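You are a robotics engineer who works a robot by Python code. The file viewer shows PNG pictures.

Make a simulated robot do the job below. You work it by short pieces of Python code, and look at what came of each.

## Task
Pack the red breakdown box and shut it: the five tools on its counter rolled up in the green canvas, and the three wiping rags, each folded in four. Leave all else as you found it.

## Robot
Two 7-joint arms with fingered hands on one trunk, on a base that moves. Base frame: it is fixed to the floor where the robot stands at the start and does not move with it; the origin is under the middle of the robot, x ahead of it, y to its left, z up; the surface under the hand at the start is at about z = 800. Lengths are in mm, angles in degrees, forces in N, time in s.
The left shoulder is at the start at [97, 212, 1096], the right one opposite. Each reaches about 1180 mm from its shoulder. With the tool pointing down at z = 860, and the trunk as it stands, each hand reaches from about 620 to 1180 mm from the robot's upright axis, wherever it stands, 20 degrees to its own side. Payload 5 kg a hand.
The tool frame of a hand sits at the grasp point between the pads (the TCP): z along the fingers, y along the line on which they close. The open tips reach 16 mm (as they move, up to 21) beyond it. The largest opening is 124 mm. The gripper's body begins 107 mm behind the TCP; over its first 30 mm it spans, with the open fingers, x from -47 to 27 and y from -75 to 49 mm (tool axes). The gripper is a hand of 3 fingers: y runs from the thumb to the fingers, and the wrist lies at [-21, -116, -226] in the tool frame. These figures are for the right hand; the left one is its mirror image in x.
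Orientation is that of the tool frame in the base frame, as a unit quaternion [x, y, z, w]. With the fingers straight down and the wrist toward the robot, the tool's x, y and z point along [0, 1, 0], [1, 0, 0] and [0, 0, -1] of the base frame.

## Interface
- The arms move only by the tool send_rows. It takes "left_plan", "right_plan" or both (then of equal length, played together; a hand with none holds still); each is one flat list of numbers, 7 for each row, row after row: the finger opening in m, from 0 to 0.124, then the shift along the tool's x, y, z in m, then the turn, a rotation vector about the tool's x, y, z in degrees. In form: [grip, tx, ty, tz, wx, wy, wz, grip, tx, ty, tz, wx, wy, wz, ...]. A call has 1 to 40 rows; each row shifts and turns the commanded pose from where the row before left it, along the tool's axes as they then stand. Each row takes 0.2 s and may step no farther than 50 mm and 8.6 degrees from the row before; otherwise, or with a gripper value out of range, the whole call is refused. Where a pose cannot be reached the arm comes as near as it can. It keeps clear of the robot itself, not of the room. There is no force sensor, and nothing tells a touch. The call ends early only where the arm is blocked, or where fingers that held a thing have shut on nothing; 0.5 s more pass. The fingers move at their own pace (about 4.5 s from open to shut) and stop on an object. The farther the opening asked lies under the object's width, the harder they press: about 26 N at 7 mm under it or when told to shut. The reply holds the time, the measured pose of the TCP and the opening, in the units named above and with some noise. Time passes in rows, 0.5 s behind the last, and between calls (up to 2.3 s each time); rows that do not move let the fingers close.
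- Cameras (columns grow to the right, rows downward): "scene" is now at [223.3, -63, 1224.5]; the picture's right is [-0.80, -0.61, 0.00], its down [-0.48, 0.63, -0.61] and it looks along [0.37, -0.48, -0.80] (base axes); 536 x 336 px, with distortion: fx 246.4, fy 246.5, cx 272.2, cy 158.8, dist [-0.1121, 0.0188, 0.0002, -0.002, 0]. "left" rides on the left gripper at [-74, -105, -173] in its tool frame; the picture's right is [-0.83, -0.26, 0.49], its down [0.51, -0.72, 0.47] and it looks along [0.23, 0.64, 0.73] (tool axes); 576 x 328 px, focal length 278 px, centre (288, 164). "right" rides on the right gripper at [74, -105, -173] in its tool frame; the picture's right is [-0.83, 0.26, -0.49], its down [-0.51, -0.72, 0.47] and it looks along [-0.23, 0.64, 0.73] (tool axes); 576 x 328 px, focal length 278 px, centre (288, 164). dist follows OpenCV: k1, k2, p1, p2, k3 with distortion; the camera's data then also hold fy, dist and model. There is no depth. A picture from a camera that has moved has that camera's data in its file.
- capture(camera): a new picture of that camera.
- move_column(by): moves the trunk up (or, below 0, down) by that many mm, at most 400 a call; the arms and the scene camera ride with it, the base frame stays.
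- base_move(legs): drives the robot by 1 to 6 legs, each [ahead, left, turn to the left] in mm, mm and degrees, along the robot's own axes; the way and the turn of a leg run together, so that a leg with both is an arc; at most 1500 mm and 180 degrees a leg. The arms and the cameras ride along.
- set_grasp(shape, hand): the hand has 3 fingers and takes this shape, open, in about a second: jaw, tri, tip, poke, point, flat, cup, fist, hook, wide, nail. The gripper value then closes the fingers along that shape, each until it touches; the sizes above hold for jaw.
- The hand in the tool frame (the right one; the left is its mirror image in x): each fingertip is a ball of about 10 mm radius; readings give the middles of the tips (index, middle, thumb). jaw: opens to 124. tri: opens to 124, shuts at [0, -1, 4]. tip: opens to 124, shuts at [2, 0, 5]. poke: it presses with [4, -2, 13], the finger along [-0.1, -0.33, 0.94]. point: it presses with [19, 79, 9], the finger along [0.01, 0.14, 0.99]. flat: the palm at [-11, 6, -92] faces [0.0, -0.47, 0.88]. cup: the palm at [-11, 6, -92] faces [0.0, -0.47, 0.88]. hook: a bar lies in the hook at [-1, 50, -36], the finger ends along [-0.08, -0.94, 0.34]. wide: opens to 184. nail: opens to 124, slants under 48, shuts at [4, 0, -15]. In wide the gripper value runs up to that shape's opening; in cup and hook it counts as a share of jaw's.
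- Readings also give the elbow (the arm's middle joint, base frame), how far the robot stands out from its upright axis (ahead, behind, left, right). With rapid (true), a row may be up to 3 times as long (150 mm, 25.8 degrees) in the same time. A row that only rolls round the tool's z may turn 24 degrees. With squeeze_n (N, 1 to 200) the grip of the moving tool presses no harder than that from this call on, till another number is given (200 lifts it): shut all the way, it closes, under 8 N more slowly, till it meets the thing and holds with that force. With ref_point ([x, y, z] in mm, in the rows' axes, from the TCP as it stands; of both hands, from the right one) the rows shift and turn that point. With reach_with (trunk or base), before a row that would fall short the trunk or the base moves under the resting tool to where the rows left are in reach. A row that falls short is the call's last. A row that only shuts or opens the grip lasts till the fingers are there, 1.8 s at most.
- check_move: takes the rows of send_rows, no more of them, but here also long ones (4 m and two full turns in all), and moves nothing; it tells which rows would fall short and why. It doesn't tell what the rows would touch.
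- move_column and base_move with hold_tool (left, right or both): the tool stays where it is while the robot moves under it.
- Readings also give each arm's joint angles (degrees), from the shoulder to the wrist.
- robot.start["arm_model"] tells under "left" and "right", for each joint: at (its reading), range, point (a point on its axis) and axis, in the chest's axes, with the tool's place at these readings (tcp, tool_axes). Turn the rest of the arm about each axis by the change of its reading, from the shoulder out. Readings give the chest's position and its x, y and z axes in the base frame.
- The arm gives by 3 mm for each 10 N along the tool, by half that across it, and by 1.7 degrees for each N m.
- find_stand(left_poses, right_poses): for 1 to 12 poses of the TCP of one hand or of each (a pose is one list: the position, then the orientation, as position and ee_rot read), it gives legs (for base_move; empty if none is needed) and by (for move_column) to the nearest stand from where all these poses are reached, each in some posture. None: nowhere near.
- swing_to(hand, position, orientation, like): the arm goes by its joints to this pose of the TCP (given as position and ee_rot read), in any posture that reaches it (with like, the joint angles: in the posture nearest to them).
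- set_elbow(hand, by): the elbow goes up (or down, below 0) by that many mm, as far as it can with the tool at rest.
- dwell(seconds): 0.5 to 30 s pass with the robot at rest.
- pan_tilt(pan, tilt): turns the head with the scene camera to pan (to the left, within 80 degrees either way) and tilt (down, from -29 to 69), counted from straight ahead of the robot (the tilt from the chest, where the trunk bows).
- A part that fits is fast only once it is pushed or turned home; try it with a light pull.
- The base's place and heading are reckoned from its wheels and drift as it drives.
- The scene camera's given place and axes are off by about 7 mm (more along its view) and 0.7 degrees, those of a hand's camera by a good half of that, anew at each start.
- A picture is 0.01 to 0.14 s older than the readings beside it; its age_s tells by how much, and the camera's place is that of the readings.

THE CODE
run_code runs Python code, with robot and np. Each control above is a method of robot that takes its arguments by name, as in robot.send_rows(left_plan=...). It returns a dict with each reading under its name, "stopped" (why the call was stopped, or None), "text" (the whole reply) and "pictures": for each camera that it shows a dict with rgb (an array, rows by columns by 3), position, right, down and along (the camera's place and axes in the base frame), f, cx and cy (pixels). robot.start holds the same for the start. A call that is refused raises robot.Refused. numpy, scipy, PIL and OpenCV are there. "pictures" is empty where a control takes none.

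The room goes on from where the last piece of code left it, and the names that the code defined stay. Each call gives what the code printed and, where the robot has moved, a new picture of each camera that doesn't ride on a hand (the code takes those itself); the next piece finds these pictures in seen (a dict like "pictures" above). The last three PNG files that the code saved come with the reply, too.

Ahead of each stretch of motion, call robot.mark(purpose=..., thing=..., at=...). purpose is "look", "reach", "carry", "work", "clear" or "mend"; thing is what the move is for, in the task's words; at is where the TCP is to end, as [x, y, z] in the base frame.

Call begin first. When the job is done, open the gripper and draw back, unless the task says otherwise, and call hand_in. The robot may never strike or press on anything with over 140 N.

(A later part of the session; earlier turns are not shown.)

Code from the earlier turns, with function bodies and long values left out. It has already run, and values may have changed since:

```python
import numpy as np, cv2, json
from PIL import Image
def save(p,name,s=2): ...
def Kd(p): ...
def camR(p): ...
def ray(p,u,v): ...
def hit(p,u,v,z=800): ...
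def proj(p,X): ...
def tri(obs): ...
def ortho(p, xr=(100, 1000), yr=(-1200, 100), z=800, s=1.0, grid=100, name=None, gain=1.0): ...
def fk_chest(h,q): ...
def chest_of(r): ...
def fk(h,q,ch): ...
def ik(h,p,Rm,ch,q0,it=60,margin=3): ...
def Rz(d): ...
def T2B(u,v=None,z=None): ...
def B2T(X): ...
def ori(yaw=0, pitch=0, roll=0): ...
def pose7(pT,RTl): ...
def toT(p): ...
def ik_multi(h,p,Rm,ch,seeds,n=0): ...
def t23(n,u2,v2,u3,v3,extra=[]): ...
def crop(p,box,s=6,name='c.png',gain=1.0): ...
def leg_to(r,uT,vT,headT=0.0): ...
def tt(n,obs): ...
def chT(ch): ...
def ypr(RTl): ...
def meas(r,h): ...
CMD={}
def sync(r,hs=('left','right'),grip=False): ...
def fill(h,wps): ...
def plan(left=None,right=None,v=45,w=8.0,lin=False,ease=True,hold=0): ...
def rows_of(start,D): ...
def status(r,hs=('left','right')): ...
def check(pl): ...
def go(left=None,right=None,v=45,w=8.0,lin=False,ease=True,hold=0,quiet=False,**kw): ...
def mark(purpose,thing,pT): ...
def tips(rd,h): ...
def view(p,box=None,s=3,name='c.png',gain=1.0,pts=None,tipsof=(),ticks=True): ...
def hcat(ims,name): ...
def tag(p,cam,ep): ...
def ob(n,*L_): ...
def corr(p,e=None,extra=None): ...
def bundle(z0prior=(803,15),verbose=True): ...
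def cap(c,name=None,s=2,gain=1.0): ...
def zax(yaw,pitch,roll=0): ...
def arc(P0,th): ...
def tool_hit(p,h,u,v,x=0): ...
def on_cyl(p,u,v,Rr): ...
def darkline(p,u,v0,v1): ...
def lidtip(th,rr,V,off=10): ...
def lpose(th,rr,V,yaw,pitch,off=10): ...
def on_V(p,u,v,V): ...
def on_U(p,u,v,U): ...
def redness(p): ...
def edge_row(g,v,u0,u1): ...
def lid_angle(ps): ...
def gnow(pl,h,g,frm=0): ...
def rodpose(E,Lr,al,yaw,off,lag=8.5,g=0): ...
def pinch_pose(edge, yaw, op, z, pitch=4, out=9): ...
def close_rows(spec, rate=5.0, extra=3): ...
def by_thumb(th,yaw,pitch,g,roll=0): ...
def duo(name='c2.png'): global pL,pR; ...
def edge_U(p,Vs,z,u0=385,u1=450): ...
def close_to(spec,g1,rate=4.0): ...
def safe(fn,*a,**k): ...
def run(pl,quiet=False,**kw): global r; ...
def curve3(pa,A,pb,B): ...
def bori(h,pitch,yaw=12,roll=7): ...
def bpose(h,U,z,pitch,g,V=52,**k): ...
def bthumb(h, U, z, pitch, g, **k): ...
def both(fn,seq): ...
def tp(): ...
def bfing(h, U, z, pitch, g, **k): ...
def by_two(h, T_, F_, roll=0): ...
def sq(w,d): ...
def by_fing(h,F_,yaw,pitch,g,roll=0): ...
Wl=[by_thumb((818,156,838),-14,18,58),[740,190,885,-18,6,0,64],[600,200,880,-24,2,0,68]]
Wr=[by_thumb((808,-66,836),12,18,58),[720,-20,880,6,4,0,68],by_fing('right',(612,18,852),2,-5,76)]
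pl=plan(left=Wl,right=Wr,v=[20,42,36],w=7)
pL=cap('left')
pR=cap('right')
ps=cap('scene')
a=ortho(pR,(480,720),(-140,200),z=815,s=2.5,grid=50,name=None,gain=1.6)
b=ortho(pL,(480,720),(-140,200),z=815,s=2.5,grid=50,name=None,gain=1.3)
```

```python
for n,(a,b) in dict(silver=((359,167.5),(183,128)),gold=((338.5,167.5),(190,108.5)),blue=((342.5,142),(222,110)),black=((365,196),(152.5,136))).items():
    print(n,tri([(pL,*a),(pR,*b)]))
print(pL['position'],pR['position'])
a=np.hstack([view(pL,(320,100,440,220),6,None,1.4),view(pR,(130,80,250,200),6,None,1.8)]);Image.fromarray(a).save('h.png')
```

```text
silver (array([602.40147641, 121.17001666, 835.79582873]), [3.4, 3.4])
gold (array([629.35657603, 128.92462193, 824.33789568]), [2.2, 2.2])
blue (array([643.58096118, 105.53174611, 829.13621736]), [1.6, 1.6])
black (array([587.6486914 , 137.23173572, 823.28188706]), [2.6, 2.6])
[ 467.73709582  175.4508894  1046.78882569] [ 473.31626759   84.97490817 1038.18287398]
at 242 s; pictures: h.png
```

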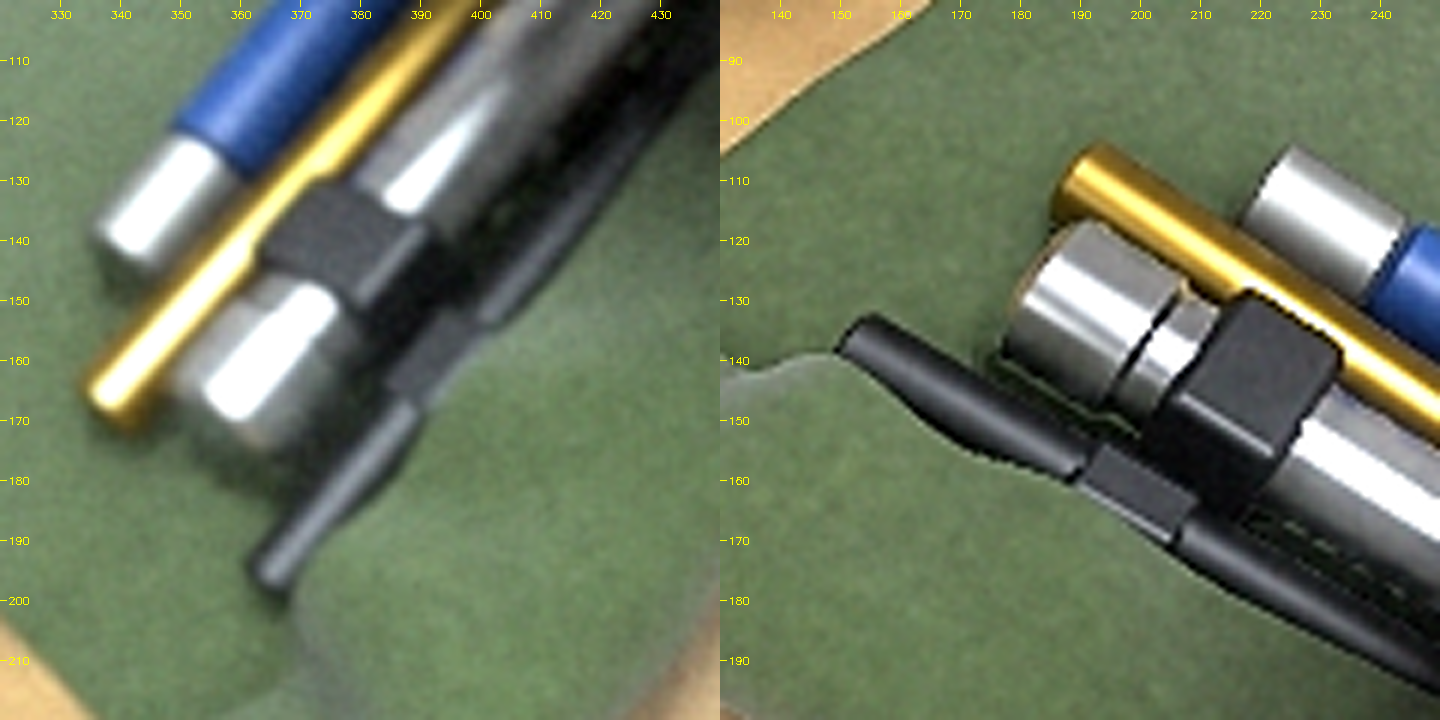

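```python
Wr=[by_fing('right',F_,1,-6,76) for F_ in [(597,17,830),(594,17,824),(587,17,821.5),(579,17,817),(572,17,812.5),(538,17,812.5)]]
mark('work','red tool',Wr[-1][:3])
safe(go,right=Wr,v=[18,6,6,7,8,14],w=5)
tp()
pL=cap('left');pR=cap('right')
a=np.hstack([view(pL,(150,0,576,328),2,None,1.3),view(pR,(0,0,426,328),2,None,1.6)]);Image.fromarray(a).save('h.png')
```

```text
right at [491.7, 19.7, 822.7, 1.2, -5.6, -0.3, 76.2] err [0.5, -0.0, 0.5, 0.2, 0.4, -0.3] q [91, 18, -94, 117, 33, -97, 99] elb [461.0, -440.0, 1068.0]
[[636.0, 176.0, 877.0], [645.0, 197.0, 878.0], [560.0, 218.0, 876.0]] [[538.0, 28.0, 813.0], [540.0, 5.0, 813.0], [442.0, 19.0, 824.0]] 67.0 76.2
at 245 s; pictures: scene, h.png
```

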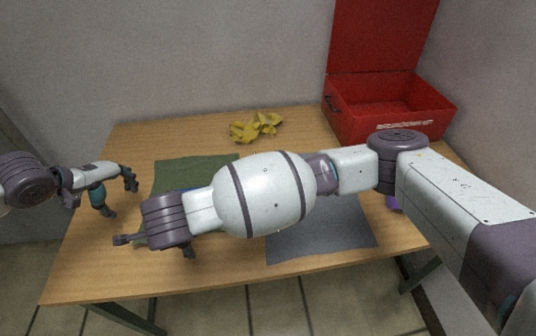

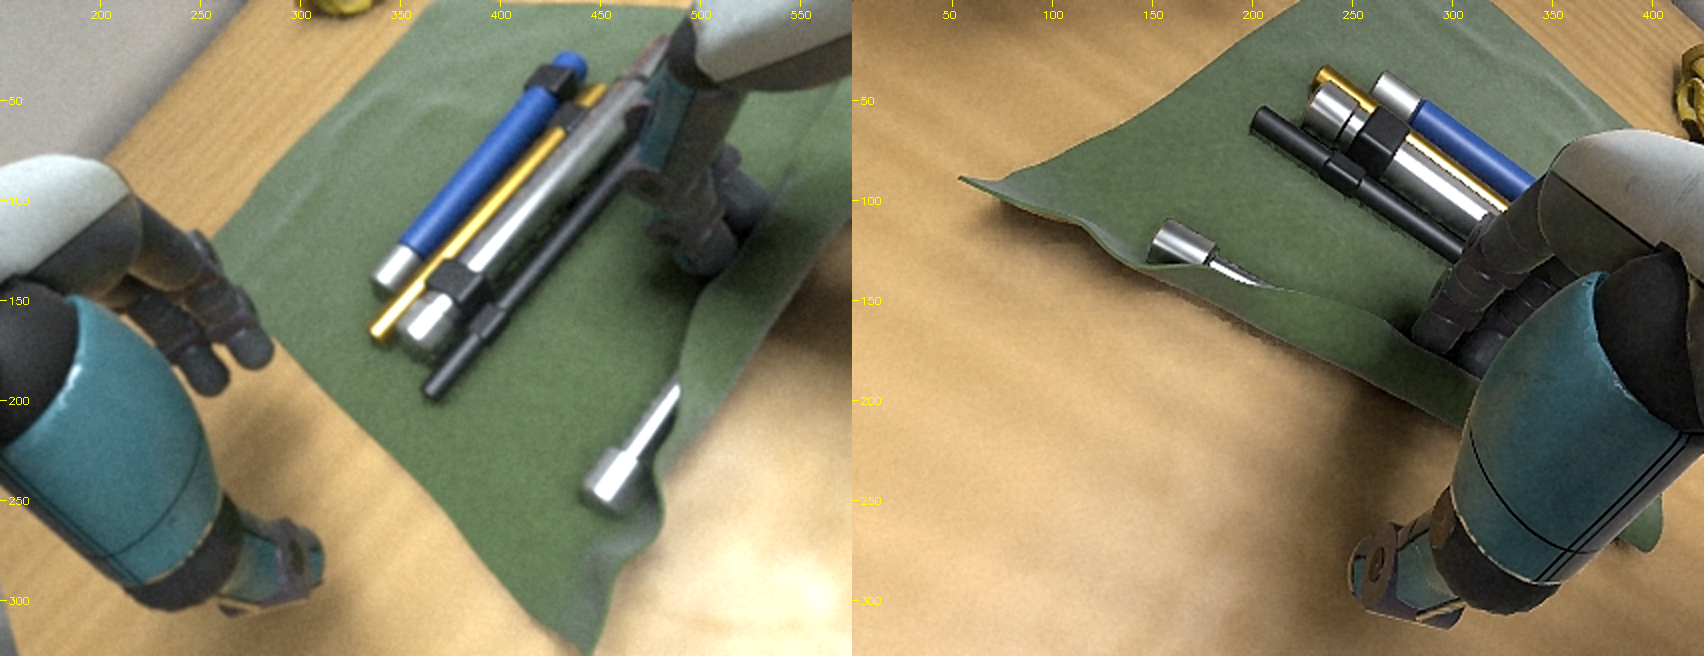

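```python
Wr=[by_fing('right',(545,17,813),1,-5,76)]
safe(go,right=Wr,v=8,w=5,hold=2)
tp()
pL=cap('left');pR=cap('right')
a=np.hstack([view(pL,(300,0,576,328),2,None,1.3),view(pR,(0,0,576,328),2,None,1.6)]);Image.fromarray(a).save('h.png')
```

```text
right at [498.3, 19.3, 822.3, 1.1, -4.7, 0.1, 76.6] err [0.3, -0.3, 0.4, 0.1, 0.3, 0.1] q [91, 18, -94, 117, 32, -96, 99] elb [460.0, -443.0, 1068.0]
[[636.0, 176.0, 877.0], [645.0, 197.0, 878.0], [560.0, 218.0, 876.0]] [[544.0, 28.0, 813.0], [545.0, 6.0, 813.0], [449.0, 19.0, 823.0]] 67.0 76.6
at 246 s; pictures: scene, h.png
```

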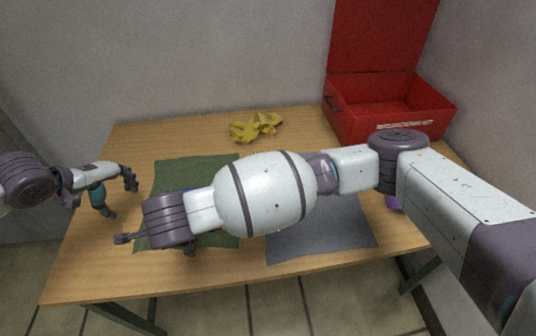

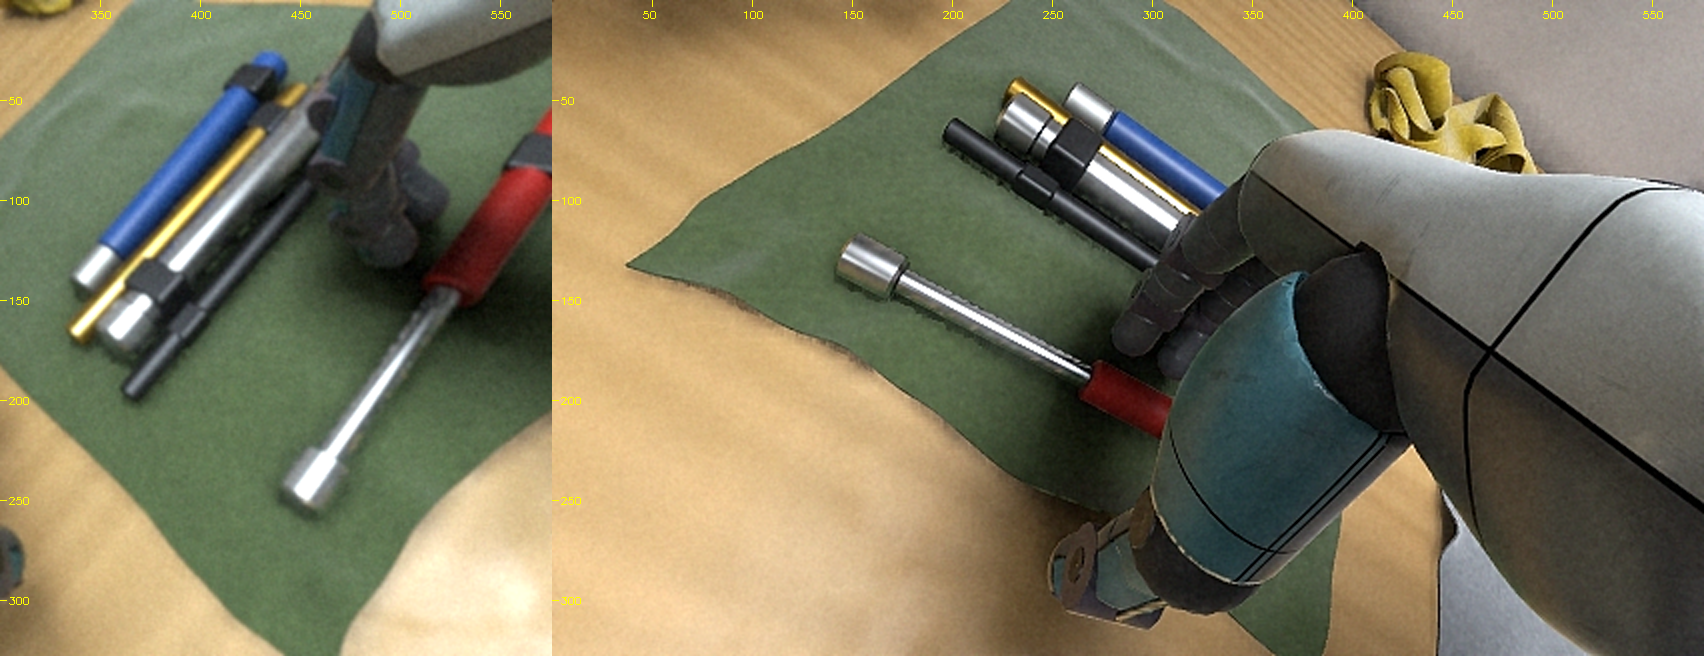

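```python
a=ortho(pR,(450,720),(-140,200),z=811,s=2.5,grid=50,name=None,gain=1.6);b=ortho(pL,(450,720),(-140,200),z=811,s=2.5,grid=50,name=None,gain=1.3)
Image.fromarray(np.hstack([np.asarray(b),np.asarray(a)])).save('o.png')
```

```text
at 246 s; pictures: o.png
```

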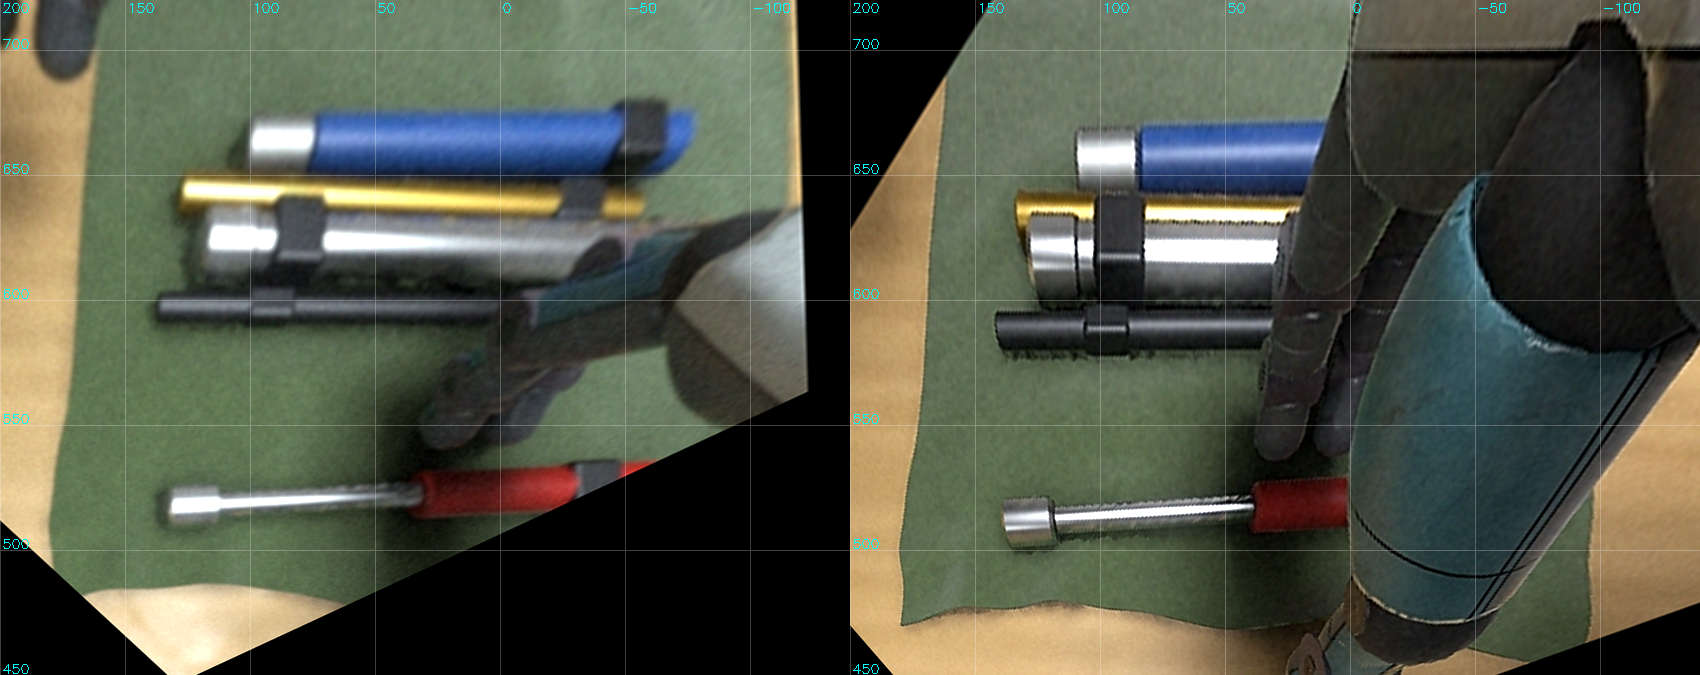

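```python
Wr=[by_fing('right',(541,18,812),3,-1,50),by_fing('right',(538,19,810.6),3.5,1.5,24),[None]*6+[9]]
pl=plan(right=Wr,v=45,w=8)
def grow(h,wps,rate=5.0):
    # rows so that the opening keeps pace
    W=fill(h,wps); out=[]
    for a,b in zip(W[:-1],W[1:]):
        n=max(1,int(np.ceil(max(abs(b[6]-a[6])/rate,np.linalg.norm(b[:3]-a[:3])/20,np.linalg.norm(b[3:6]-a[3:6])/6))))
        out+= [a+(b-a)*i/n for i in range(1,n+1)]
    return np.array(out)
pl={'right':grow('right',Wr)}
c=check(pl)
mark('reach','red tool',Wr[1][:3])
if 'every row' in c['text']: safe(run,pl,squeeze_n=25)
tp()
pL=cap('left');pR=cap('right')
a=np.hstack([view(pL,(300,0,576,328),2,None,1.3),view(pR,(100,50,400,328),2.36,None,1.6)[:656]]);Image.fromarray(a).save('h.png')
```

```text
check(15 rows): every row is in reach
right fingertips at the last pose, as now bent (base frame): [[536.0, -175.0, 812.0], [530.0, -197.0, 812.0], [442.0, -153.0, 810.0]]
right at [516.8, 21.0, 816.7, 3.3, 1.6, -0.3, 18.8] err [0.6, -0.2, 1.9, -0.2, 0.1, -0.3] q [92, 18, -97, 116, 26, -94, 99] elb [462.0, -443.0, 1072.0]
[[636.0, 176.0, 877.0], [645.0, 197.0, 878.0], [560.0, 218.0, 876.0]] [[533.0, 31.0, 813.0], [537.0, 7.0, 813.0], [502.0, 20.0, 814.0]] 67.0 18.8
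at 250 s; pictures: scene, h.png
```

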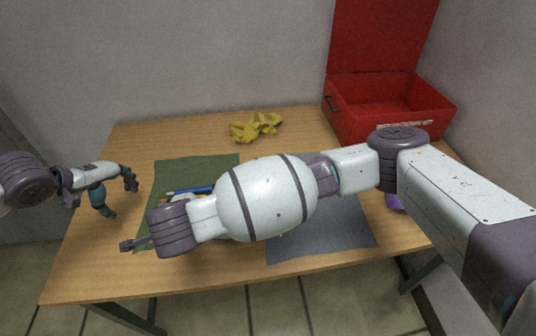

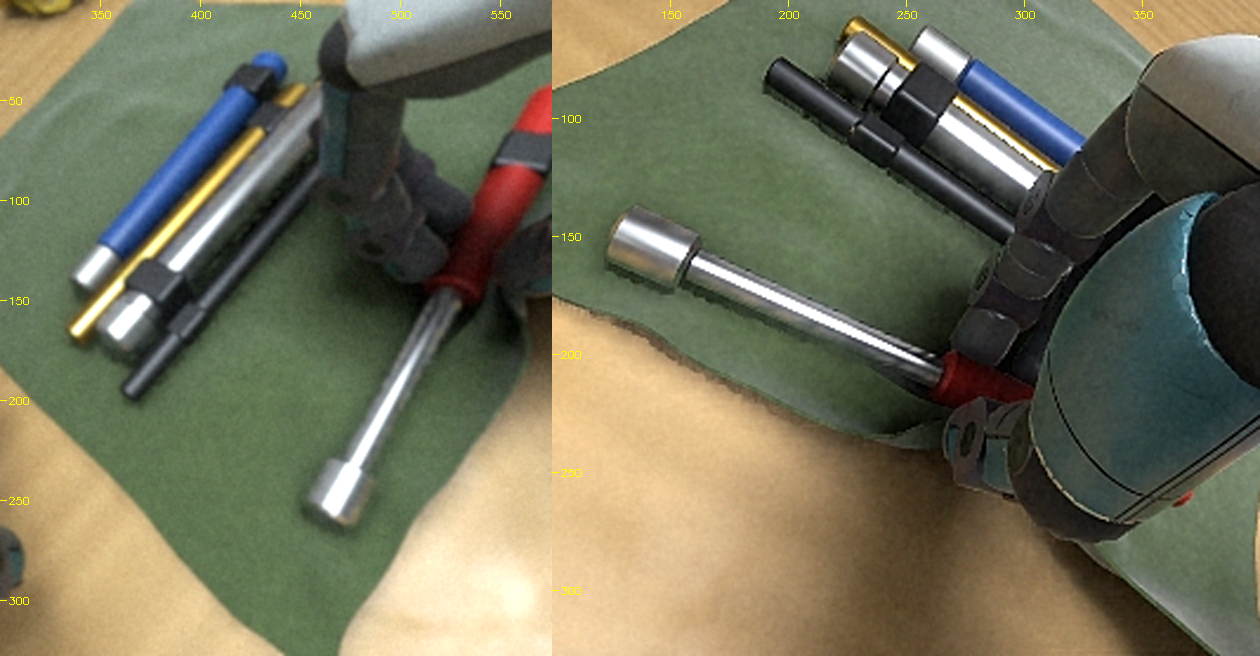

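```python
mark('carry','red tool',[637,-10,840])
safe(go,right=[[None,None,CMD['right'][2]+16]],v=8)
tp()
pL=cap('left');pR=cap('right')
a=np.hstack([view(pL,(420,40,576,240),4,None,1.5),view(pR,(160,128,360,328),4,None,1.9)]);Image.fromarray(a).save('h.png')
```

```text
STOP: stopped in row 2 (right hand): the held thing left the tool; the commanded pose is now the measured one ['stopped in row 2 (right hand): the held thing left the tool; the commanded pose is now the measured one']
right at [516.4, 20.9, 831.5, 3.3, 1.8, -0.0, 7.9] err [0.2, -0.3, 0.7, -0.2, 0.3, -0.0] q [92, 19, -96, 118, 26, -95, 98] elb [464.0, -444.0, 1077.0]
resynced
[[636.0, 176.0, 877.0], [645.0, 197.0, 878.0], [560.0, 218.0, 876.0]] [[530.0, 30.0, 827.0], [532.0, 7.0, 827.0], [503.0, 20.0, 828.0]] 67.0 7.9
at 251 s; pictures: scene, h.png
```

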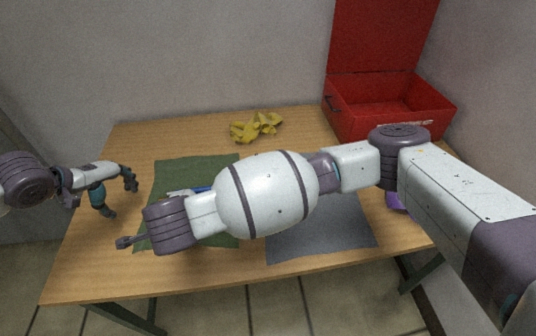

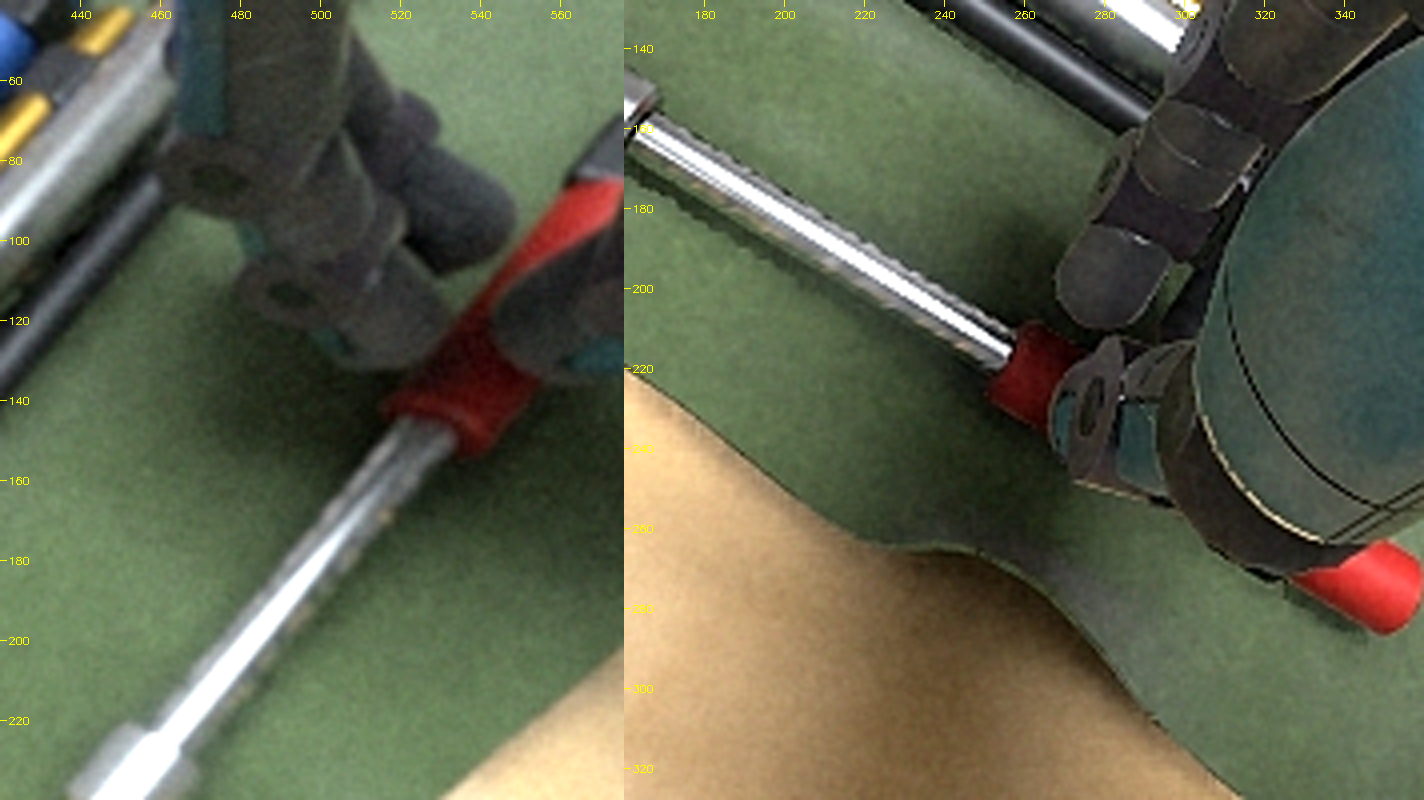

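```python
e1=hit(pR,257,220,810.5); e2=hit(pR,351,274,810.5); e0=hit(pR,163,157,810.5); print(e0,e1,e2)
d=e0-e2; yw=np.degrees(np.arctan2(-d[0],d[1])); Uc=np.interp(21,[e2[1],e1[1]],[e2[0],e1[0]]); print(yw,Uc)
Wr=[[Uc,21,829,yw,1.8,0,30],[Uc,21,812.3,yw,1.8,0,30],[Uc,21,812.0,yw,1.8,0,9]]
pl={'right':np.vstack([grow('right',Wr[:1]),np.array([[Uc,21,z,yw,1.8,0,g] for z,g in [(820,30),(814,30),(812.3,30),(812.3,25),(812,20),(812,15),(812,9),(812,9)]])])}
mark('mend','red tool',Wr[1][:3])
safe(run,pl,squeeze_n=20)
tp()
pL=cap('left');pR=cap('right')
a=np.hstack([view(pL,(420,40,576,240),3,None,1.5),view(pR,(160,128,360,328),3,None,1.9)]);Image.fromarray(a).save('h.png')
```

```text
[516.98199632 119.37531379 810.5       ] [512.94135879  35.83700783 810.5       ] [515.59179114 -58.9135159  810.5       ]
-0.4467541542244054 513.3563906397267
right at [513.4, 21.0, 813.9, -0.2, 1.8, 0.0, 19.1] err [0.1, 0.0, 1.9, 0.2, 0.0, 0.0] q [90, 18, -96, 116, 25, -97, 101] elb [458.0, -436.0, 1060.0]
[[635.0, 176.0, 877.0], [645.0, 197.0, 878.0], [560.0, 218.0, 876.0]] [[531.0, 29.0, 811.0], [532.0, 5.0, 811.0], [499.0, 21.0, 813.0]] 67.0 19.1
at 254 s; pictures: scene, h.png
```

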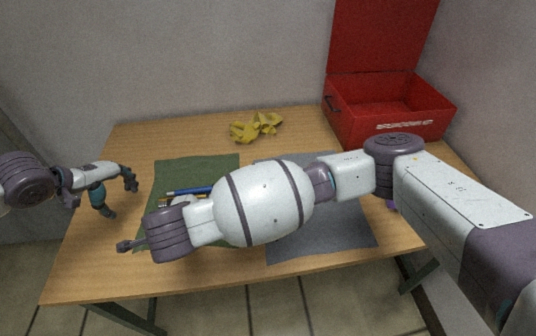

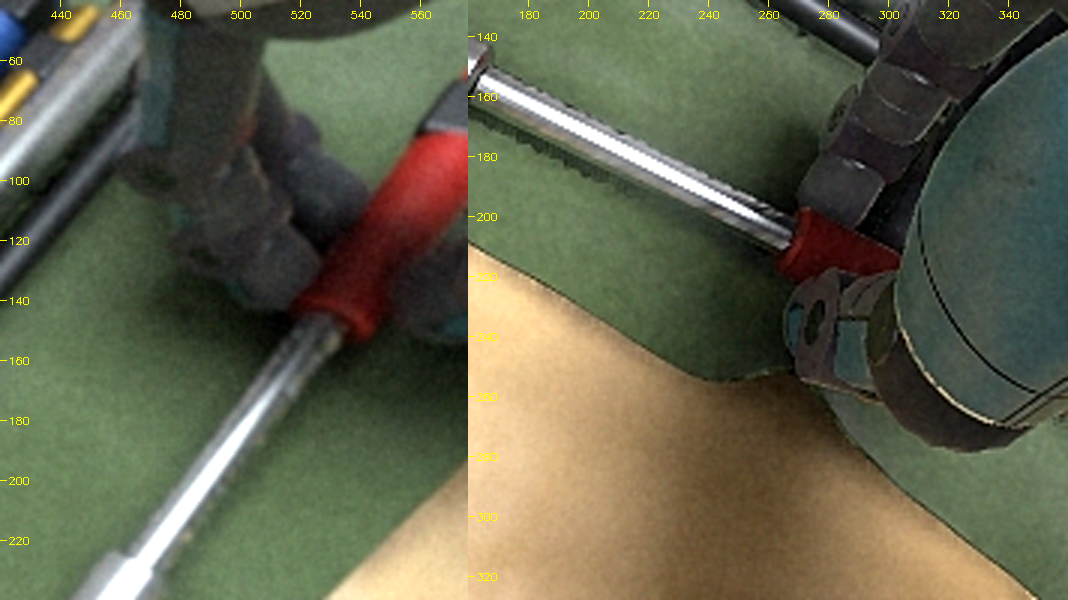

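```python
Wr=[[513.4,21,822],[525,17,848],[600,-3,856,0,1.8,0],[637,-8,847,0,1.8,0]]
mark('carry','red tool',[637,-8,840])
safe(go,right=Wr,v=[6,18,30,16])
tp()
pL=cap('left');pR=cap('right')
a=np.hstack([view(pL,(300,0,576,240),3,None,1.4),view(pR,(100,88,400,328),3,None,1.7)]);Image.fromarray(a).save('h.png')
ortho(pR,(570,700),(-80,160),z=812,s=4,grid=25,name='o.png',gain=1.6)
```

```text
right at [636.5, -7.8, 846.3, -0.3, 1.7, -0.0, 18.5] err [-0.5, 0.2, -0.7, -0.3, -0.1, -0.0] q [95, 22, -91, 106, 31, -87, 90] elb [468.0, -468.0, 1102.0]
[[636.0, 176.0, 877.0], [645.0, 197.0, 878.0], [560.0, 218.0, 876.0]] [[654.0, 0.0, 843.0], [654.0, -23.0, 843.0], [623.0, -6.0, 844.0]] 67.0 18.5
at 257 s; pictures: scene, h.png, o.png
```

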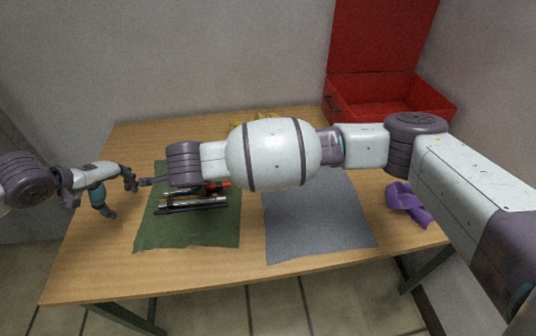

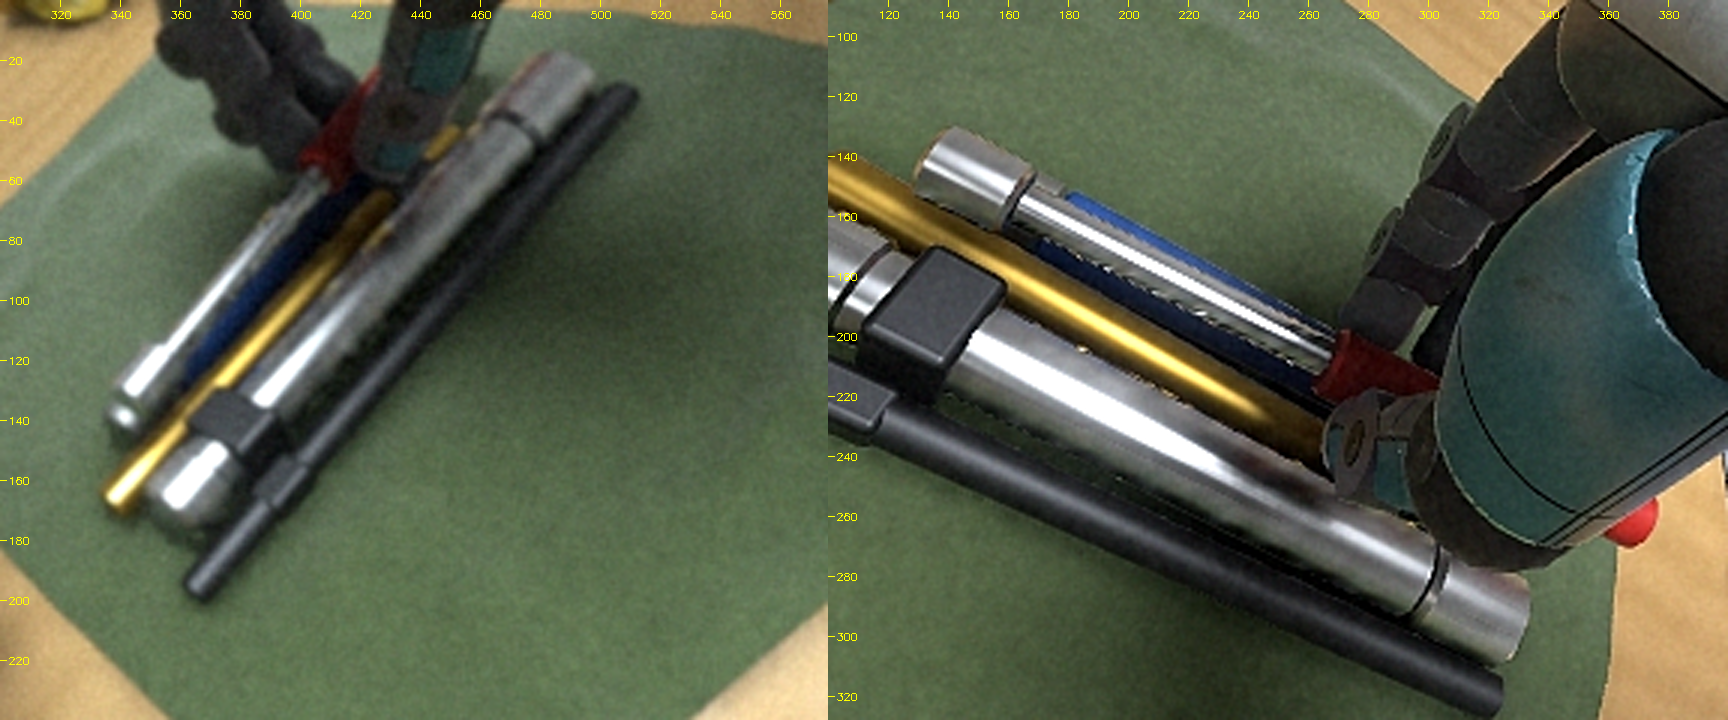

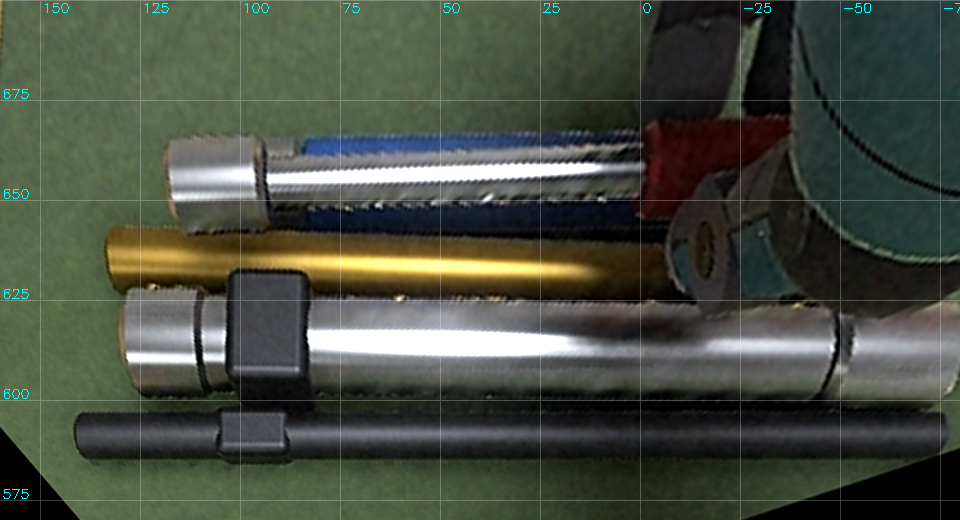

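```python
D=[[635.5,-8,841,0,1.8,0,9],[635,-8,837.5,0,1.8,0,9],[635,-8,836.5,0,1.8,0,9]]+[[635,-8,836.5,0,1.8,0,g] for g in (20,24,28,32)]+[[635,-8,z,0,1.8,0,g] for z,g in ((842,36),(855,40))]
safe(run,{'right':np.array(D,float)})
mark('clear','red tool',[520,-80,870])
safe(go,right=[[600,-30,880,8,1,0,52],[530,-75,875,20,0,0,66]],v=35)
tp()
pL=cap('left');pR=cap('right');ps=cap('scene')
a=np.hstack([view(pL,(200,0,576,328),2,None,1.3),view(pR,(0,0,476,328),2,None,1.6)]);Image.fromarray(a).save('h.png')
a=ortho(pR,(430,720),(-160,220),z=802,s=2.2,grid=50,name=None,gain=1.6);b=ortho(pL,(430,720),(-160,220),z=802,s=2.2,grid=50,name=None,gain=1.3)
Image.fromarray(np.hstack([np.asarray(b),np.asarray(a)])).save('o.png')
```

```text
right at [634.9, -7.7, 855.0, -0.1, 1.7, 0.1, 40.3] err [-0.1, 0.3, 0.0, -0.1, -0.1, 0.1] q [96, 22, -91, 107, 31, -88, 91] elb [469.0, -469.0, 1107.0]
right at [530.3, -74.6, 874.6, 19.8, -0.1, -0.2, 64.0] err [0.3, 0.4, -0.4, -0.2, -0.1, -0.2] q [97, 35, -94, 127, 33, -79, 79] elb [432.0, -575.0, 1131.0]
[[636.0, 176.0, 877.0], [646.0, 197.0, 878.0], [560.0, 218.0, 875.0]] [[567.0, -52.0, 869.0], [575.0, -74.0, 870.0], [490.0, -89.0, 872.0]] 67.0 64.0
at 261 s; pictures: scene, h.png, o.png
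```

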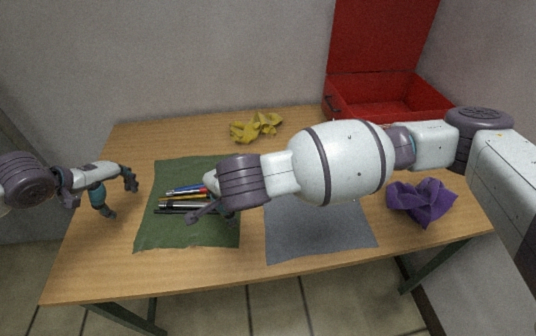

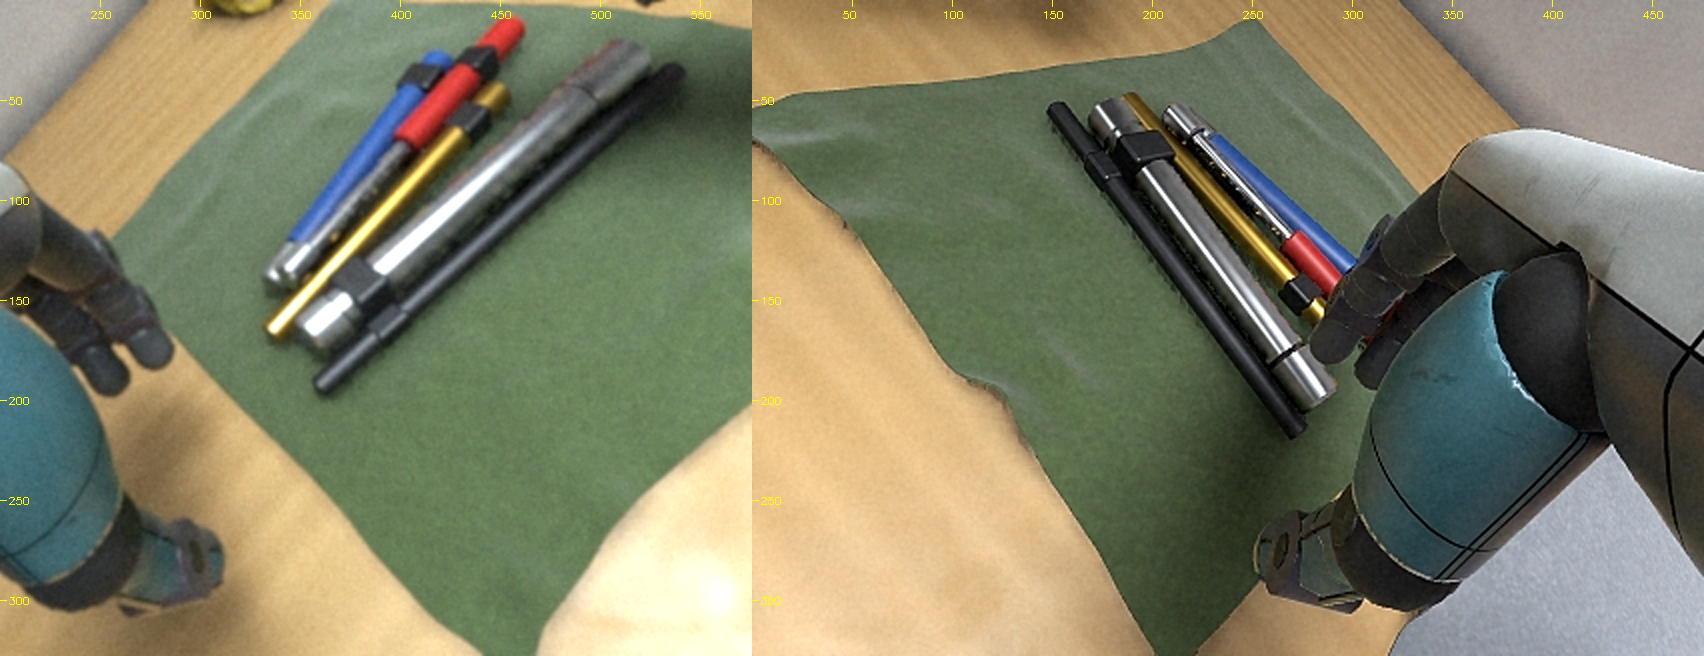

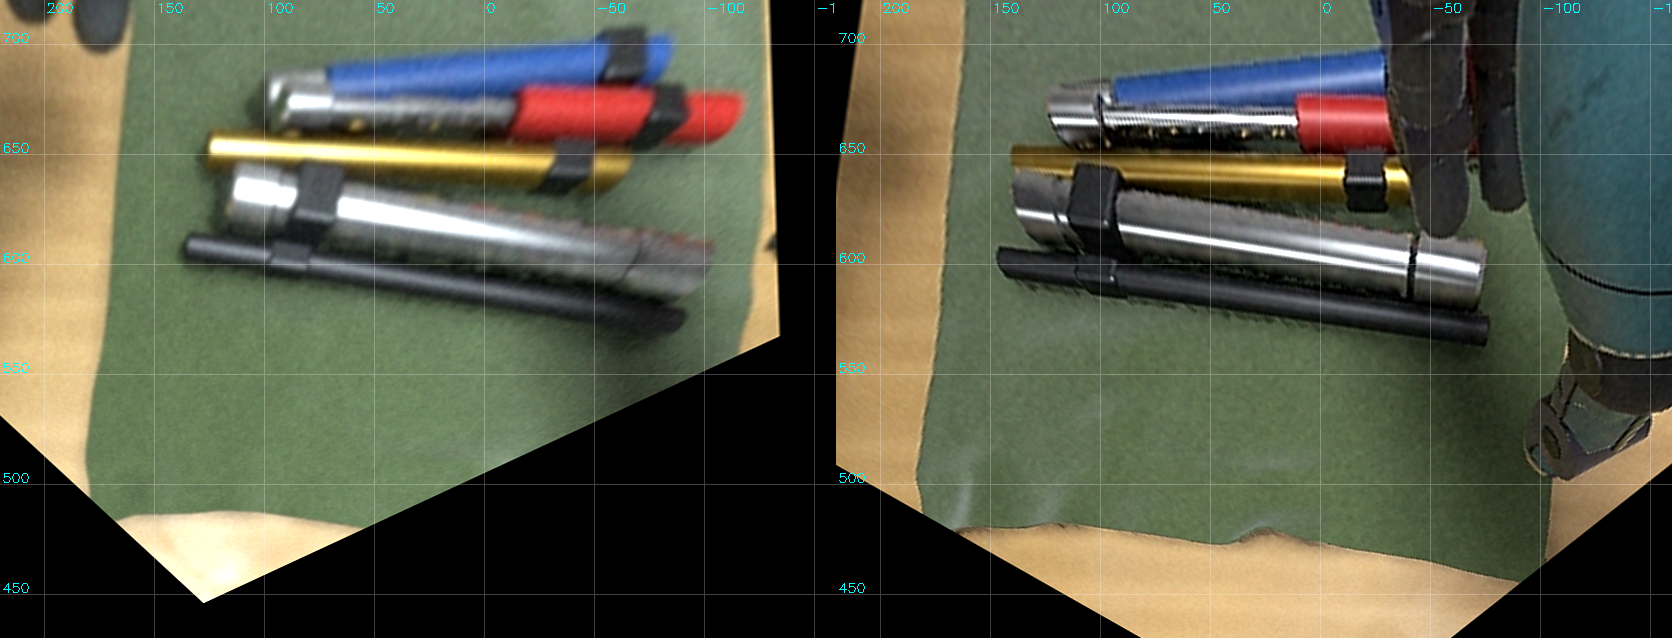

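```python
pl=plan(right=[[590,-25,868,6,1,0,110],[636,8,848,-3,1,0,124]],v=18,w=4)
pl['right'][:,6]=124
D=np.vstack([pl['right'],[[636,8,z,-3,1,0,124] for z in (838,828,820,816.5)]])
c=check({'right':D})
mark('mend','five tools',[636,8,817])
if 'every row' in c['text']: safe(run,{'right':D[:-3]},squeeze_n=8)
tp()
pL=cap('left');pR=cap('right')
ortho(pR,(550,720),(-80,160),z=811,s=4,grid=25,name='o.png',gain=1.6)
```

```text
check(13 rows): every row is in reach
right fingertips at the last pose, as now bent (base frame): [[637.0, -233.0, 812.0], [628.0, -255.0, 812.0], [556.0, -206.0, 812.0]]
right at [636.1, 8.0, 837.6, -3.0, 1.1, -0.3, 117.8] err [0.1, 0.0, -0.4, -0.0, 0.1, -0.3] q [94, 19, -91, 104, 31, -89, 93] elb [471.0, -445.0, 1095.0]
[[636.0, 176.0, 877.0], [646.0, 197.0, 878.0], [560.0, 218.0, 876.0]] [[708.0, 13.0, 834.0], [707.0, -12.0, 834.0], [564.0, 13.0, 834.0]] 67.0 117.8
at 265 s; pictures: scene, o.png
```

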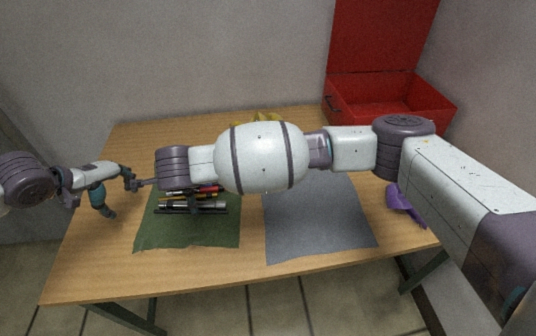

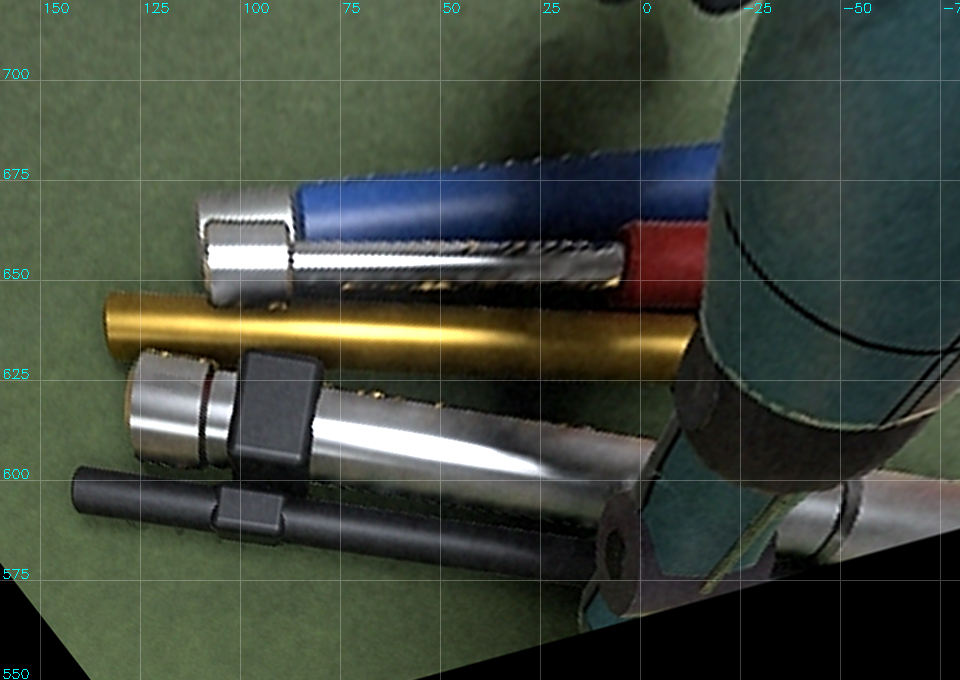

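```python
D=[[632.5,8,z,-3,1,0,124] for z in (828,820,816.8)]
gs=np.arange(119,62,-5.0)
for g in gs: D.append([632.5+ (124-g)/60*2,8,816.8,-3,1,0,g])
safe(run,{'right':np.array(D,float)},squeeze_n=8)
tp()
pL=cap('left');pR=cap('right')
a=np.hstack([view(pL,(250,0,576,240),2.5,None,1.4),view(pR,(80,88,400,328),2.5,None,1.7)]);Image.fromarray(a).save('h.png')
```

```text
right at [634.6, 8.5, 816.1, -3.0, 1.1, -0.3, 85.5] err [0.1, 0.5, -0.7, -0.0, 0.1, -0.3] q [93, 19, -92, 103, 29, -88, 93] elb [466.0, -444.0, 1083.0]
[[636.0, 176.0, 877.0], [645.0, 197.0, 878.0], [560.0, 218.0, 876.0]] [[686.0, 14.0, 813.0], [687.0, -9.0, 813.0], [583.0, 11.0, 811.0]] 67.0 85.5
at 293 s; pictures: scene, h.png
```

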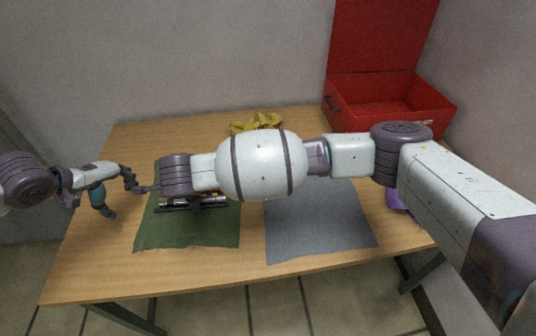

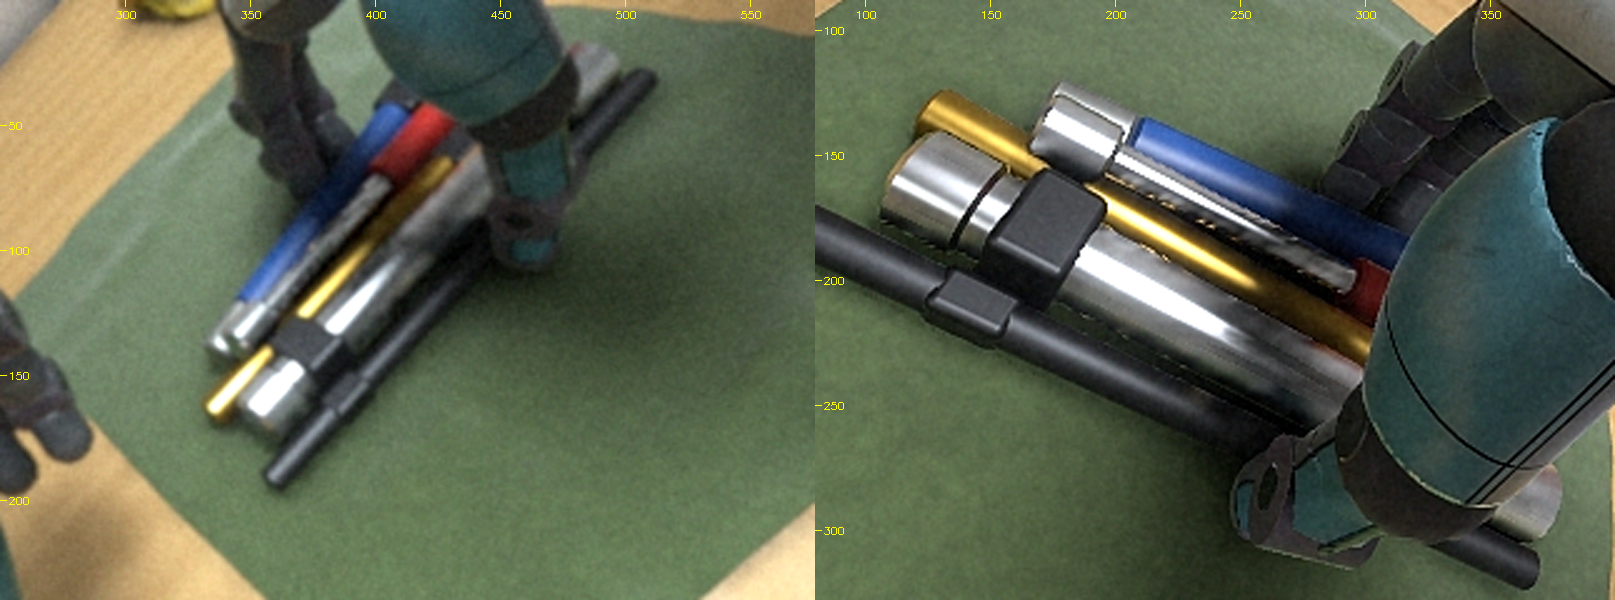

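```python
Wr=[by_fing('right',F_,-3,p_,g_) for F_,p_,g_ in [((690,3,816),0,92),((688,10,834),-5,88),((668,22,836),-7,66),((666,23,830),-7,58),((696,22,830),-6,40),((702,22,836),-5,35)]]
D=grow('right',Wr)
print(len(D))
mark('work','blue tool',Wr[-1][:3])
safe(run,{'right':D},squeeze_n=20)
tp()
pL=cap('left');pR=cap('right')
a=np.hstack([view(pL,(250,0,576,240),2.5,None,1.4),view(pR,(80,88,400,328),2.5,None,1.7)]);Image.fromarray(a).save('h.png')
ortho(pR,(570,730),(-80,160),z=811,s=3,grid=25,name='o.png',gain=1.6)
```

```text
20
right at [675.7, 26.0, 842.9, -3.1, -4.8, -0.5, 34.6] err [-0.0, -0.9, -0.2, -0.1, 0.2, -0.5] q [95, 16, -88, 94, 39, -86, 86] elb [479.0, -420.0, 1105.0]
[[636.0, 176.0, 877.0], [645.0, 197.0, 878.0], [560.0, 218.0, 876.0]] [[703.0, 32.0, 836.0], [701.0, 9.0, 836.0], [648.0, 28.0, 842.0]] 67.0 34.6
at 299 s; pictures: scene, h.png, o.png
```

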